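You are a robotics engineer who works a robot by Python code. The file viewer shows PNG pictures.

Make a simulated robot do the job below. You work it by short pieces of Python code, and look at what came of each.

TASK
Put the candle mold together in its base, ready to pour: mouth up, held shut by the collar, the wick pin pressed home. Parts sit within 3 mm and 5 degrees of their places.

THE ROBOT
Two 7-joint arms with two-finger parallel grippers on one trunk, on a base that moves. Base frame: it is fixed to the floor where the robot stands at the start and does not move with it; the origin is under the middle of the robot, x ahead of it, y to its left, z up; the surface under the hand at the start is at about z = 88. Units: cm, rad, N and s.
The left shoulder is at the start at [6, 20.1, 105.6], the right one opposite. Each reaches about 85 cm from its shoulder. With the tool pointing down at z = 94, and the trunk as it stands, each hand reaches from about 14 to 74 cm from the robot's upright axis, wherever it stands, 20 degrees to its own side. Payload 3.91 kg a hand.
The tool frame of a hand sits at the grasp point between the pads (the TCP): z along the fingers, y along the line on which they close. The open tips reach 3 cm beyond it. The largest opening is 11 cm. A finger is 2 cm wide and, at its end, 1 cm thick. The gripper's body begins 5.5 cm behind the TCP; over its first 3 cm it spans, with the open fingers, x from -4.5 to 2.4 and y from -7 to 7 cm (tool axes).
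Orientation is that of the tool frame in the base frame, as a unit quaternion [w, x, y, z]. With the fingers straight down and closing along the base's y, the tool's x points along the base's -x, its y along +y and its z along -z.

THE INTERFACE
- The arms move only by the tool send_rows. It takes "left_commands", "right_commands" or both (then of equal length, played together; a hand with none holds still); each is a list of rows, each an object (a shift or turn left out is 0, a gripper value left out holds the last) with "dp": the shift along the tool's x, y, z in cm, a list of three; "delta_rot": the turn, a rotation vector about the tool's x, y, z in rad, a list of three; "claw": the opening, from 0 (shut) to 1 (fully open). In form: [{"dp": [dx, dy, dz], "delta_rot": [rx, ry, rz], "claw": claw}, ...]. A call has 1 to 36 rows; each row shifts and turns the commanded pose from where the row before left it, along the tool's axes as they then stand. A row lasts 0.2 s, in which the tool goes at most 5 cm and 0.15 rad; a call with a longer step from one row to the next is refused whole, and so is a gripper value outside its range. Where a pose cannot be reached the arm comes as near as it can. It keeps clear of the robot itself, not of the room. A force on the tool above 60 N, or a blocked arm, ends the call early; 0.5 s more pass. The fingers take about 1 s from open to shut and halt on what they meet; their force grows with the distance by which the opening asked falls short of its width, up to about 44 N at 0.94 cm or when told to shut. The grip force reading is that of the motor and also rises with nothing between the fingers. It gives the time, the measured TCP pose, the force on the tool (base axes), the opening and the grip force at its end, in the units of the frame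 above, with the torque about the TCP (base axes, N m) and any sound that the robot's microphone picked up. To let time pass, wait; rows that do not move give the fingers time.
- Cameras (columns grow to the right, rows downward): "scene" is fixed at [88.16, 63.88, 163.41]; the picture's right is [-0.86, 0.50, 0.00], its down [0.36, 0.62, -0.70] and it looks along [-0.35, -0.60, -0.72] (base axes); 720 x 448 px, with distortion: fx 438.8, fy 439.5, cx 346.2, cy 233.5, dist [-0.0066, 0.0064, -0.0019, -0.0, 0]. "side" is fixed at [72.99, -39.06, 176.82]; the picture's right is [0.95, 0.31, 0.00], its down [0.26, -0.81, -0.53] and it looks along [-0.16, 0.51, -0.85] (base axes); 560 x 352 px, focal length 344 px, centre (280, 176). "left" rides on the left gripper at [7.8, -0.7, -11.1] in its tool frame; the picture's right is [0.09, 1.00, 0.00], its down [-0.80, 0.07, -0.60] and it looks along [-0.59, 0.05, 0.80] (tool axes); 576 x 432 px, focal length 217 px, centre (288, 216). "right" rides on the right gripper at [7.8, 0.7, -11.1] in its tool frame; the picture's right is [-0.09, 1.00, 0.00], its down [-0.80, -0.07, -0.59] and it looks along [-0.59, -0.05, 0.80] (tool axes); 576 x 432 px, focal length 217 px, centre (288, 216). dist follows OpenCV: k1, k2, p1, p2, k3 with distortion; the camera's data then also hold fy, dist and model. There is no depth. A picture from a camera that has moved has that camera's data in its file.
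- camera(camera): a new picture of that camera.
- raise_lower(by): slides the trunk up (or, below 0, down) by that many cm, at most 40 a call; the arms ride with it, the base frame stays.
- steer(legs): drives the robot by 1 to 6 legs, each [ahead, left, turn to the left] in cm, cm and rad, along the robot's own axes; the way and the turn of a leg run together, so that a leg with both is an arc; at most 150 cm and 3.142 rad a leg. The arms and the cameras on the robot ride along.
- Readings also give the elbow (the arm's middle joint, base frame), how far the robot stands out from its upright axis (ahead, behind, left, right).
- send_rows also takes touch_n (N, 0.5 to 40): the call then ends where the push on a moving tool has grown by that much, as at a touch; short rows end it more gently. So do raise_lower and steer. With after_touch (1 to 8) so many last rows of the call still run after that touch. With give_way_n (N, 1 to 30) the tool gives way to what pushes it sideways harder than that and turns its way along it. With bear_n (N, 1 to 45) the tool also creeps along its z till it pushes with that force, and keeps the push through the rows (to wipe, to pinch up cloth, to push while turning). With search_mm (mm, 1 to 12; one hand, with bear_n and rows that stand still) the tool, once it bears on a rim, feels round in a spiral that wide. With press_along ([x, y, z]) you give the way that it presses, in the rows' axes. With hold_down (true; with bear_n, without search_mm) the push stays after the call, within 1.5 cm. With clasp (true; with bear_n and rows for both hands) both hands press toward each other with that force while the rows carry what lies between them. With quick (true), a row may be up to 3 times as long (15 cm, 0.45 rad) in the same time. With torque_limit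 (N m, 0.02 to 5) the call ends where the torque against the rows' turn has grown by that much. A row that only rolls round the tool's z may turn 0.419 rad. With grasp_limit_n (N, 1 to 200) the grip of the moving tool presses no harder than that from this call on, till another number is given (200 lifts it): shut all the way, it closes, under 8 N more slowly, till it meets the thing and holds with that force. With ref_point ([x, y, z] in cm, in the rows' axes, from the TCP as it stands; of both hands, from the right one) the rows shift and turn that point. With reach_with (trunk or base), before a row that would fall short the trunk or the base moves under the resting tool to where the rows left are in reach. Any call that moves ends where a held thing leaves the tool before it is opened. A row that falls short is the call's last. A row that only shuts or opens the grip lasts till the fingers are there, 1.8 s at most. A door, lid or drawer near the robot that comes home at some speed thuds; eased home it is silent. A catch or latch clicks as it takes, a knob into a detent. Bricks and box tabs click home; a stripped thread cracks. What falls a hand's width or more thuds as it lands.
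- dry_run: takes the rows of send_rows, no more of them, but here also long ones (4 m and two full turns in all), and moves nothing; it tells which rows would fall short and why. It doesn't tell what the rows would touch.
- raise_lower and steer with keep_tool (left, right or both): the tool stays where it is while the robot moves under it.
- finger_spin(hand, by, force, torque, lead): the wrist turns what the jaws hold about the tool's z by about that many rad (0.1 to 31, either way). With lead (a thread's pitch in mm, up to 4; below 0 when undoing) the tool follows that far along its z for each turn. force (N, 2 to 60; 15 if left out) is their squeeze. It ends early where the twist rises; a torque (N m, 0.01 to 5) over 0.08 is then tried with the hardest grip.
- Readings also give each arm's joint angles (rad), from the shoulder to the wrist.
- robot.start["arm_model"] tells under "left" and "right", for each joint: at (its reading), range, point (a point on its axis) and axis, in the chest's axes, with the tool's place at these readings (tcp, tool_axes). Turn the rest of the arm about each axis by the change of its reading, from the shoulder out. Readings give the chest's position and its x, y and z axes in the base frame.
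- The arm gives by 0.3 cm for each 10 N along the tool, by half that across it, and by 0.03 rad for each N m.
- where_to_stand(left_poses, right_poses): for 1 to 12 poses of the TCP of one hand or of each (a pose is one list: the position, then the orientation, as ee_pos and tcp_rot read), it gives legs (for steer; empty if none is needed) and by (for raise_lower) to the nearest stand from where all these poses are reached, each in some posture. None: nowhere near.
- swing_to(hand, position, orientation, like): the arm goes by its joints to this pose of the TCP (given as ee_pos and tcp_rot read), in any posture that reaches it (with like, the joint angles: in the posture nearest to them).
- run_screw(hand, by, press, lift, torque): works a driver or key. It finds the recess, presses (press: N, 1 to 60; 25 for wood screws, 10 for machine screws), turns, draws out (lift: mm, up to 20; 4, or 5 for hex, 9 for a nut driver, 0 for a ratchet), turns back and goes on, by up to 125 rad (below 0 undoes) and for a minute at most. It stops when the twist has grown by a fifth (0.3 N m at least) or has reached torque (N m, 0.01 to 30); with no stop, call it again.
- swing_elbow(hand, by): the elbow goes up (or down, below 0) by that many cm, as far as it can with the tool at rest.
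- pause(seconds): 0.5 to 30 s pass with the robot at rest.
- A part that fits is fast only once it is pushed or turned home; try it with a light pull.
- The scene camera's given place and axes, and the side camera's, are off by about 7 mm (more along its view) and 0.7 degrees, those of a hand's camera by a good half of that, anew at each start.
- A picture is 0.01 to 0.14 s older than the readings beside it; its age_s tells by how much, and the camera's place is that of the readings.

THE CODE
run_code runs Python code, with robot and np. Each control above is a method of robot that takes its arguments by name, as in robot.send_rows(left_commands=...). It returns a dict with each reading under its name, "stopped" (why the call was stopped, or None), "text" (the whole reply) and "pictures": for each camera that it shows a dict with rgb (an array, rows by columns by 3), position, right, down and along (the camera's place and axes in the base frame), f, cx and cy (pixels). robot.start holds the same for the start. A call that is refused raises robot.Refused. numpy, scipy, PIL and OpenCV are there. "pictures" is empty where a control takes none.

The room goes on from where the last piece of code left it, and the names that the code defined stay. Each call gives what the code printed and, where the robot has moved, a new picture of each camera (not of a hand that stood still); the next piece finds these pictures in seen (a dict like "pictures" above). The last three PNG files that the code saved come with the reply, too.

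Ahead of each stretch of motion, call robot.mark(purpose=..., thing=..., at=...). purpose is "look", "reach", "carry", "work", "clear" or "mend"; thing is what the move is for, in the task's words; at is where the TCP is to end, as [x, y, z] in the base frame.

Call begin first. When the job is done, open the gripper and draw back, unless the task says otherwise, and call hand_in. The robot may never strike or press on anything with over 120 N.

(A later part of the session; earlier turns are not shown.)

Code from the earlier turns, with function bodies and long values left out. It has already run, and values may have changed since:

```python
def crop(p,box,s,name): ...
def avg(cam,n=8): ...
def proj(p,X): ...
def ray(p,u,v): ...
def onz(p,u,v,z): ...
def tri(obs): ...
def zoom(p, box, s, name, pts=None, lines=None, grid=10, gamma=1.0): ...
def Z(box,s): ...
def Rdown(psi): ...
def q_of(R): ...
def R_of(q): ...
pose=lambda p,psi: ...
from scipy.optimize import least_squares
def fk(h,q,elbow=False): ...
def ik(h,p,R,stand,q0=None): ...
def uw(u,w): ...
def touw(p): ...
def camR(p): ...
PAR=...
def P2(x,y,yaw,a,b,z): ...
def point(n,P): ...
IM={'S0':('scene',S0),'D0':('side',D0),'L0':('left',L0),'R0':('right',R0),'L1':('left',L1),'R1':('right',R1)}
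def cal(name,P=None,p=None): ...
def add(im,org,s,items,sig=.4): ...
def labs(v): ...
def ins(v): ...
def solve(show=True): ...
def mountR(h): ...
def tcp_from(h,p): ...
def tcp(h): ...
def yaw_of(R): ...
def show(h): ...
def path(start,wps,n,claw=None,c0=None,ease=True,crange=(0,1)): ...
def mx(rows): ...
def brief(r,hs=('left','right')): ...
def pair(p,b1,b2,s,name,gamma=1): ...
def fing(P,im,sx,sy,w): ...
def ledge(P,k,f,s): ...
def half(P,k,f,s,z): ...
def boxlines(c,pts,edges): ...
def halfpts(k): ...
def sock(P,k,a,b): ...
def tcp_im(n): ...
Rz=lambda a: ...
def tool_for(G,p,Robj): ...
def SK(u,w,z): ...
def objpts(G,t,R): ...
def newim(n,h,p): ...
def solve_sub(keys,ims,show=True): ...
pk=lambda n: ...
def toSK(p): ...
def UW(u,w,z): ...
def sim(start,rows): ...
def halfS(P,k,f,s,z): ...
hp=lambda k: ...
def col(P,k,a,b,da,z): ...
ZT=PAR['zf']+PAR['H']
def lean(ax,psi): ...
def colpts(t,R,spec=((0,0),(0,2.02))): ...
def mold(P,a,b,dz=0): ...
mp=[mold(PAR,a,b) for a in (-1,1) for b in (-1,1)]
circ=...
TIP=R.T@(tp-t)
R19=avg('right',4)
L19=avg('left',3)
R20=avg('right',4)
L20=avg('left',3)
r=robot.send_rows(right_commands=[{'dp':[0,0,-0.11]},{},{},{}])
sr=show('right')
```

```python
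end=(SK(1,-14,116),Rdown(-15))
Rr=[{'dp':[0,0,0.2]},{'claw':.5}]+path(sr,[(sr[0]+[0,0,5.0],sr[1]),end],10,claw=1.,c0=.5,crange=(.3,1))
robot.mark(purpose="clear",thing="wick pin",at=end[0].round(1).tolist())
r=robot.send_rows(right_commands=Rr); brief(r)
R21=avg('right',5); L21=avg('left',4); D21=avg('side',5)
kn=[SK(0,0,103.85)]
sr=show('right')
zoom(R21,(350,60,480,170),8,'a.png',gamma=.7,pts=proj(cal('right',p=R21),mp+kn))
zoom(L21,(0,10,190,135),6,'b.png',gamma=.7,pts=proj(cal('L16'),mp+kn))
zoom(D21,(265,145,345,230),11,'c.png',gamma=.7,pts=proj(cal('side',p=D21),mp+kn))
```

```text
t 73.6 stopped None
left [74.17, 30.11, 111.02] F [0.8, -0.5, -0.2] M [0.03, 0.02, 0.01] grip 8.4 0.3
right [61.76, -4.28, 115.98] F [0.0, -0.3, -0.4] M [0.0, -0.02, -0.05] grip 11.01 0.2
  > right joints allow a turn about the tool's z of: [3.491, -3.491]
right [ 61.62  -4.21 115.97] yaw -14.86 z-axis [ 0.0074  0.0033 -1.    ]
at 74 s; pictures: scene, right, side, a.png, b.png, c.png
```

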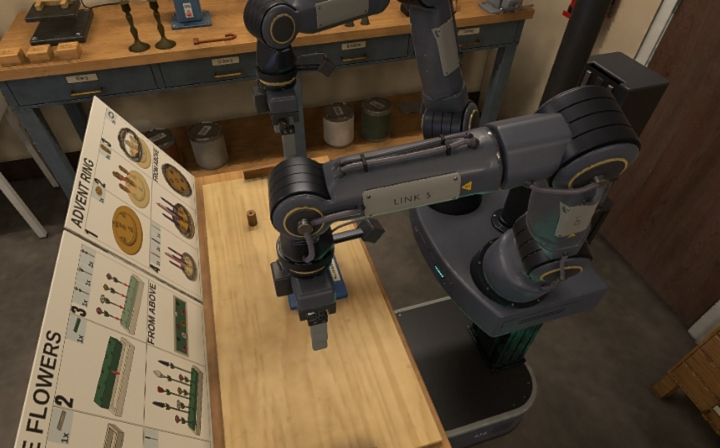

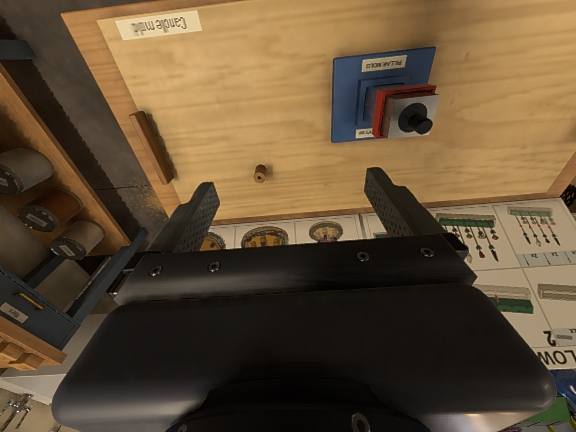

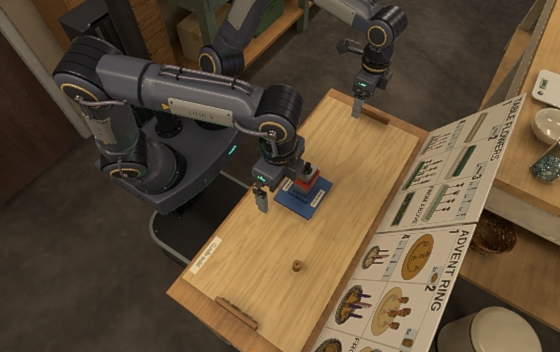

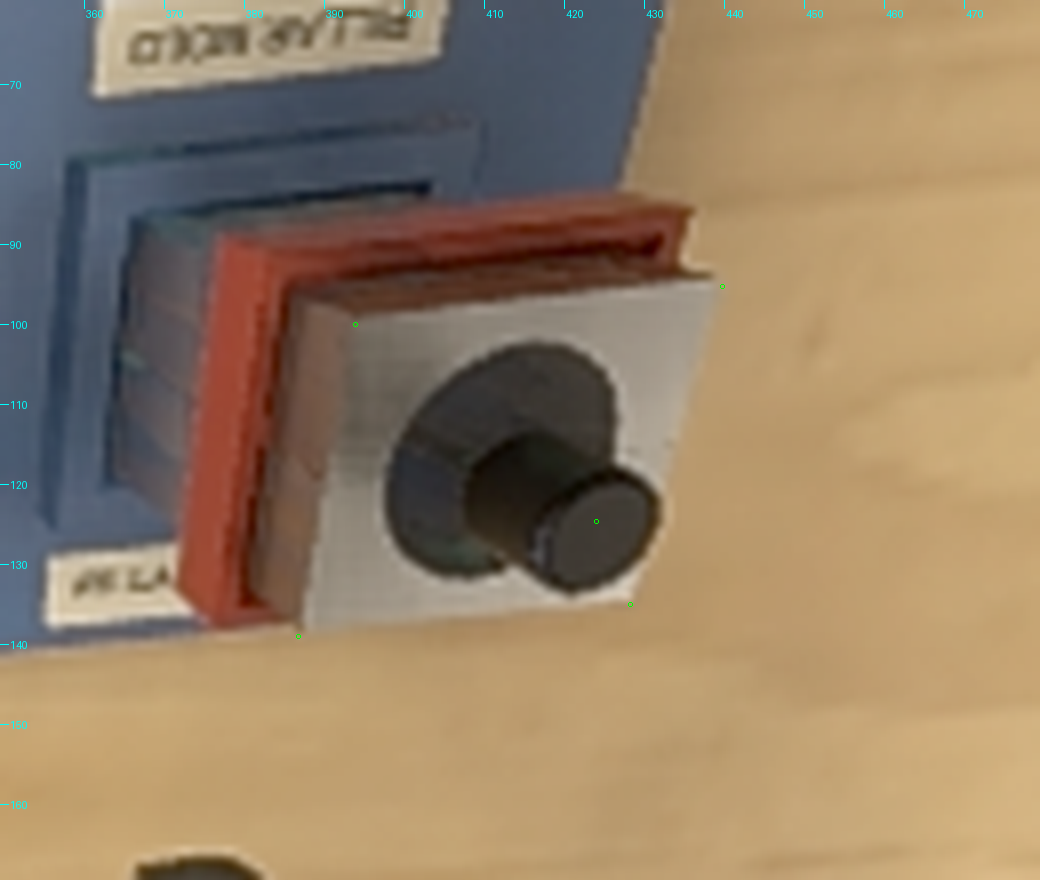

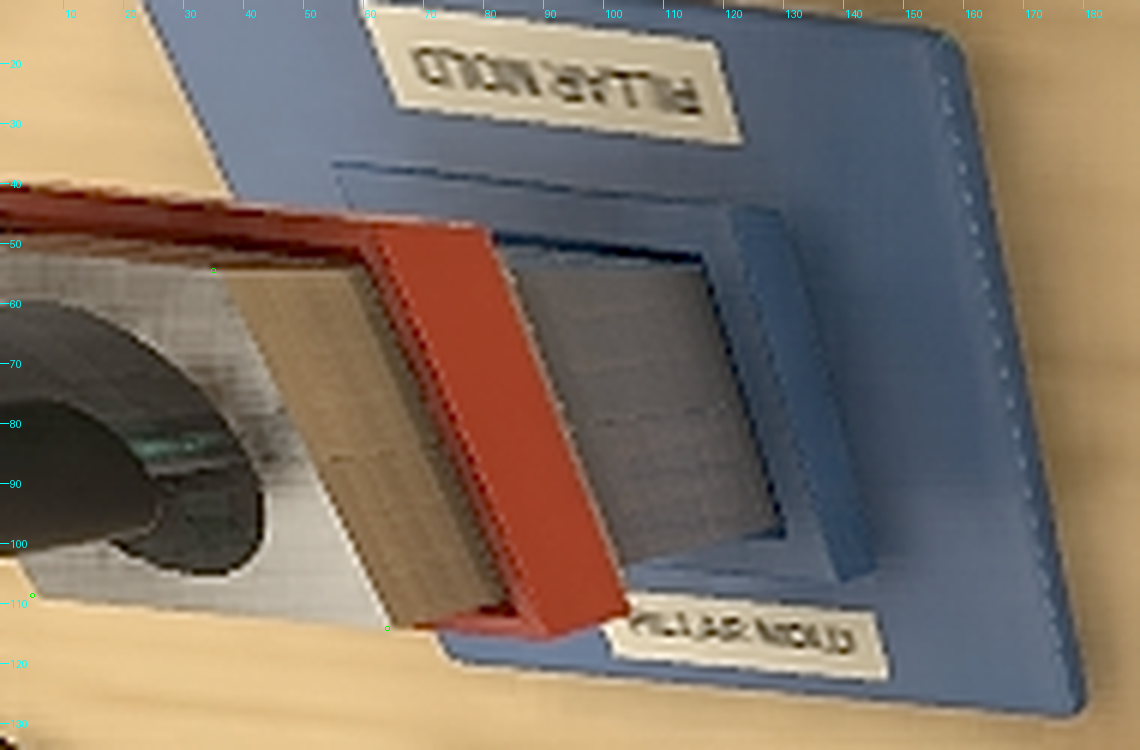

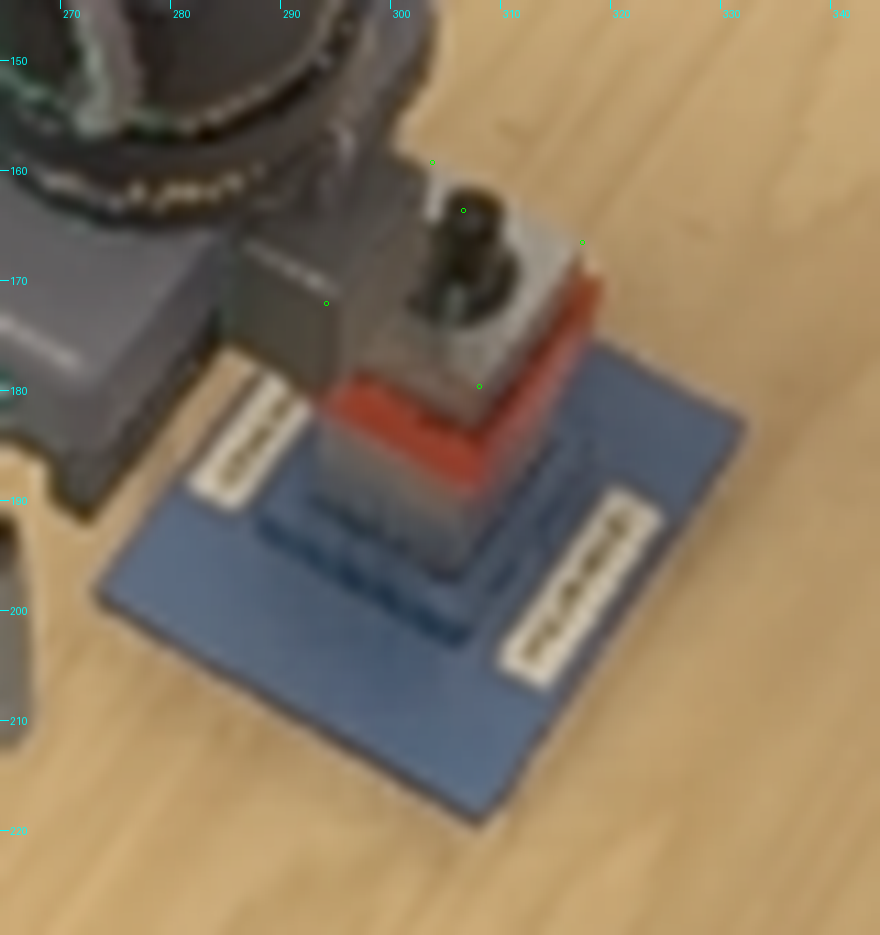

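```python
newim('R21','right',R21); newim('L21','left',L21); IM['D21']=('side',D21)
add('R21',(350,60),8,[(('lab',-1,'i',-1),(92,99)),(('lab',-1,'i',1),(441,60)),(('lab',1,'i',-1),(50,555)),(('lab',1,'o',-1),(43,629)),((sock,'t',-1,1),(432,180)),((sock,'t',-1,-1),(134,216)),((sock,'o',-1,-1),(86,165)),
 ((mold,-1,-1),(352,320)),((mold,-1,1),(721,276)),((mold,1,1),(631,598)),((mold,1,-1),(302,631))],.35)
add('L21',(0,10),6,[(('lab',-1,'i',-1),(398,106)),(('lab',-1,'i',1),(743,146)),(('lab',1,'o',1),(889,681)),((mold,-1,1),(217,268)),((mold,1,1),(392,630)),((mold,1,-1),(36,596))],.4)
solve_sub(['Mx','My']+pk('R21')+pk('L21'),['R21','L21'])
print('mold',toSK([PAR['Mx'],PAR['My'],0]))
a=Z((350,60),8); c=Z((265,145),11)
k,e=tri([(cal('R21'),*a(596,531)),(cal('D21'),*c(473,214))]); print('knob',toSK(k),e)
for z in (103.7,103.85,104): print(toSK(onz(cal('R21'),*a(596,531),z)))
def ring(c,r,n=16): return [np.array(c)+[r*np.cos(t),r*np.sin(t),0] for t in np.arange(n)*2*np.pi/n]
cpts=[P2(PAR['Mx'],PAR['My'],PAR['byaw'],a_*PAR['cb'],b_*PAR['ca'],z) for a_ in(-1,1) for b_ in(-1,1) for z in (ZT-PAR['lh'],ZT-PAR['lh']+2.02)]
pts=ring(SK(0,0,103.85),.75)+ring(SK(0,0,101.65),.75)+ring([PAR['Mx'],PAR['My'],ZT],1.55)+cpts
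zoom(R21,(365,78,445,145),13,'a.png',gamma=.6,pts=proj(cal('R21'),pts))
zoom(L21,(0,35,110,125),10,'b.png',gamma=.6,pts=proj(cal('L21'),pts))
```

```text
{'Mx': 64.597, 'My': 9.688, 'R21_0': 0.032, 'R21_1': 0.004, 'R21_2': 0.031, 'R21_3': 0.0, 'R21_4': -0.047, 'R21_5': -0.078, 'L21_0': 0.007, 'L21_1': -0.007, 'L21_2': 0.001, 'L21_3': 0.001, 'L21_4': -0.035, 'L21_5': 0.021}
res [[0.1, -0.1], [-0.3, -0.0], [0.0, 0.4], [0.1, 0.0], [-0.0, -0.1], [-0.6, -0.5], [0.5, 0.2], [0.4, -0.3], [0.2, 0.4], [-0.1, 0.1], [-0.4, -0.0], [-0.1, 0.1], [-0.1, -0.1], [0.4, 0.1], [0.1, 0.3], [-0.2, -0.3], [-0.1, -0.1]]
mold [-0.00341705  0.00763156  0.        ]
knob [2.19917456e-01 7.17503701e-02 1.03799551e+02] [array([-0.1,  0. ]), array([ 0., -0.])]
[  0.25362789   0.14344056 103.7       ]
[2.06232886e-01 5.50513522e-02 1.03850000e+02]
[ 1.58837886e-01 -3.33378589e-02  1.04000000e+02]
at 74 s; pictures: a.png, b.png
```

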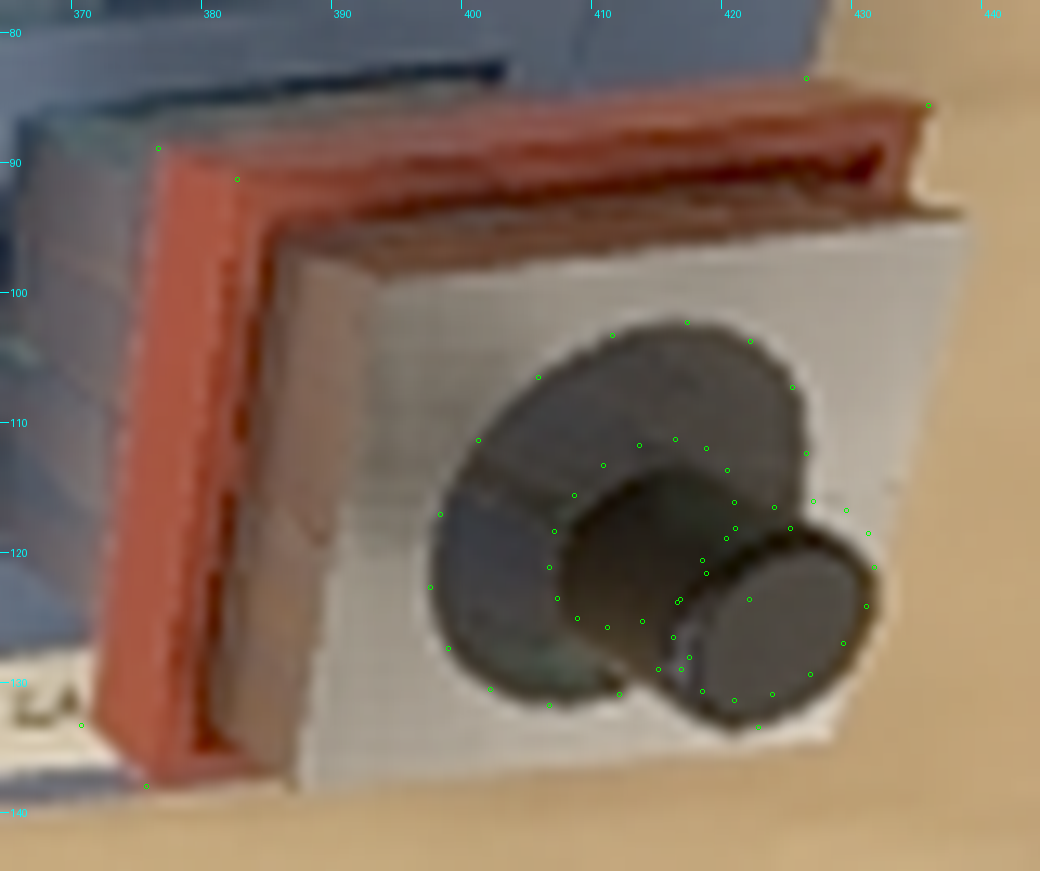

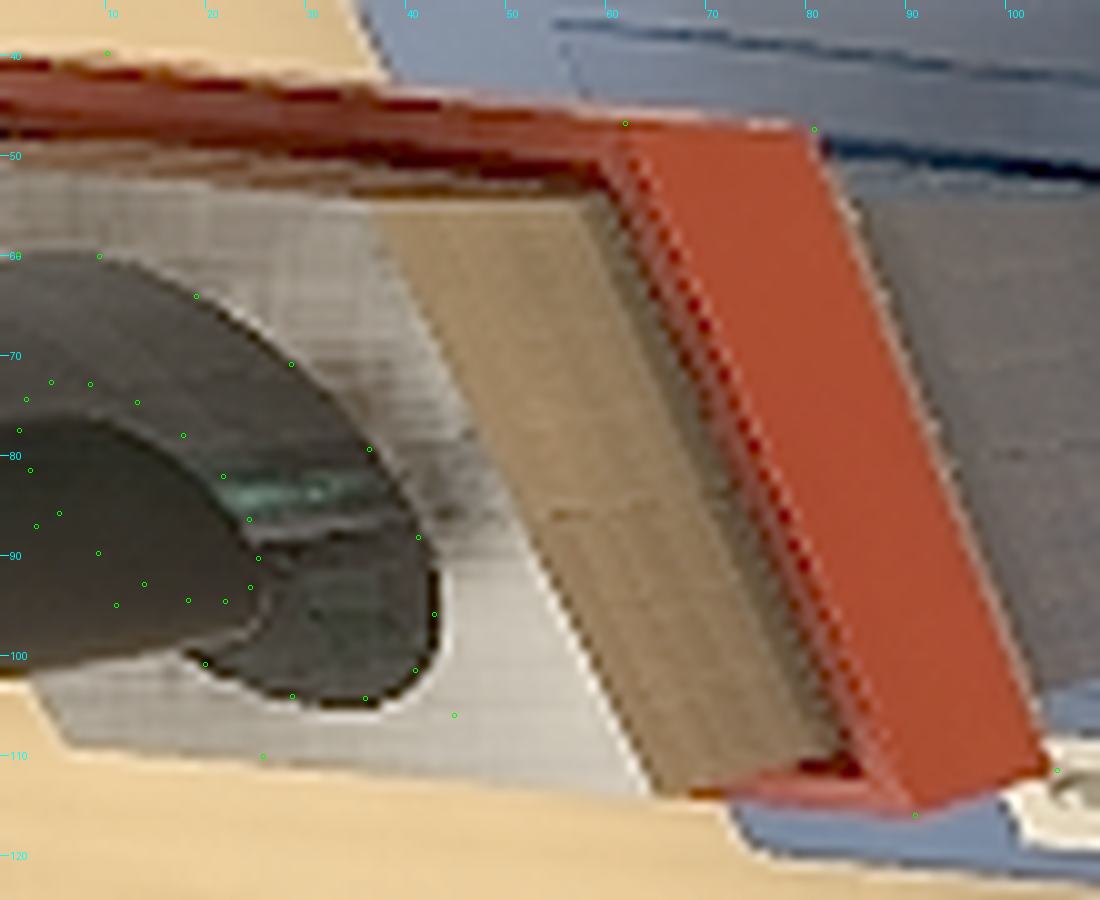

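```python
from scipy.ndimage import map_coordinates
from scipy.spatial import ConvexHull
def outline(c,top,r,L=2.2):
    tipw=SK(0,0,89.2); axx=(top-tipw)/np.linalg.norm(top-tipw)
    e1=np.cross(axx,[0,1,0]);e1/=np.linalg.norm(e1);e2=np.cross(axx,e1)
    th=np.arange(72)*2*np.pi/72; rg=r*(np.outer(np.cos(th),e1)+np.outer(np.sin(th),e2))
    uv=proj(c,np.r_[top+rg,top-axx*L+rg]); return uv[ConvexHull(uv).vertices]
def sdist(poly,p):
    a=poly;b=np.roll(poly,-1,0);d=b-a;n=np.stack([d[:,1],-d[:,0]],1);n/=np.linalg.norm(n,axis=1)[:,None]
    return np.max(((p[:,None]-a[None])*n[None]).sum(2),1)
f1=Z((365,78),13); f2=Z((0,35),10)
eR=np.array([f1(*p) for p in [(880,600),(862,655),(800,712),(737,733),(680,708),(625,668),(578,632),(559,580),(580,525),(630,483),(680,469),(740,487),(800,520),(850,545)]])
eL=np.array([f2(*p) for p in [(10,420),(70,416),(140,432),(205,478),(250,545),(270,595),(250,628),(180,652),(90,668),(20,678)]])
def f(x):
    top=SK(x[0],x[1],x[2]); return np.r_[sdist(outline(cal('R21'),top,x[3],x[4]),eR),sdist(outline(cal('L21'),top,x[3],x[4]),eL),(x[2]-103.85)/.3]
s=least_squares(f,[.2,0,103.85,.75,2.2],diff_step=1e-4); print(np.round(s.x,3),np.round(s.fun,2))
print('lean deg',np.degrees(np.hypot(*s.x[:2])/14.65))
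```

```text
[2.47000e-01 8.50000e-02 1.03868e+02 7.61000e-01 2.06400e+00] [ 0.08  0.06 -0.19  0.07  0.01 -0.34 -0.57  0.09  0.33  0.16  0.02  0.05
 -0.2  -0.22  0.07 -0.09  0.21  0.21 -0.44  0.08 -0.27  0.46  0.34  0.01
  0.06]
lean deg 1.0200103849079527
at 74 s; pictures: none, as the robot has not moved
```

Request:
hand_in()

```text
Handed in.
```

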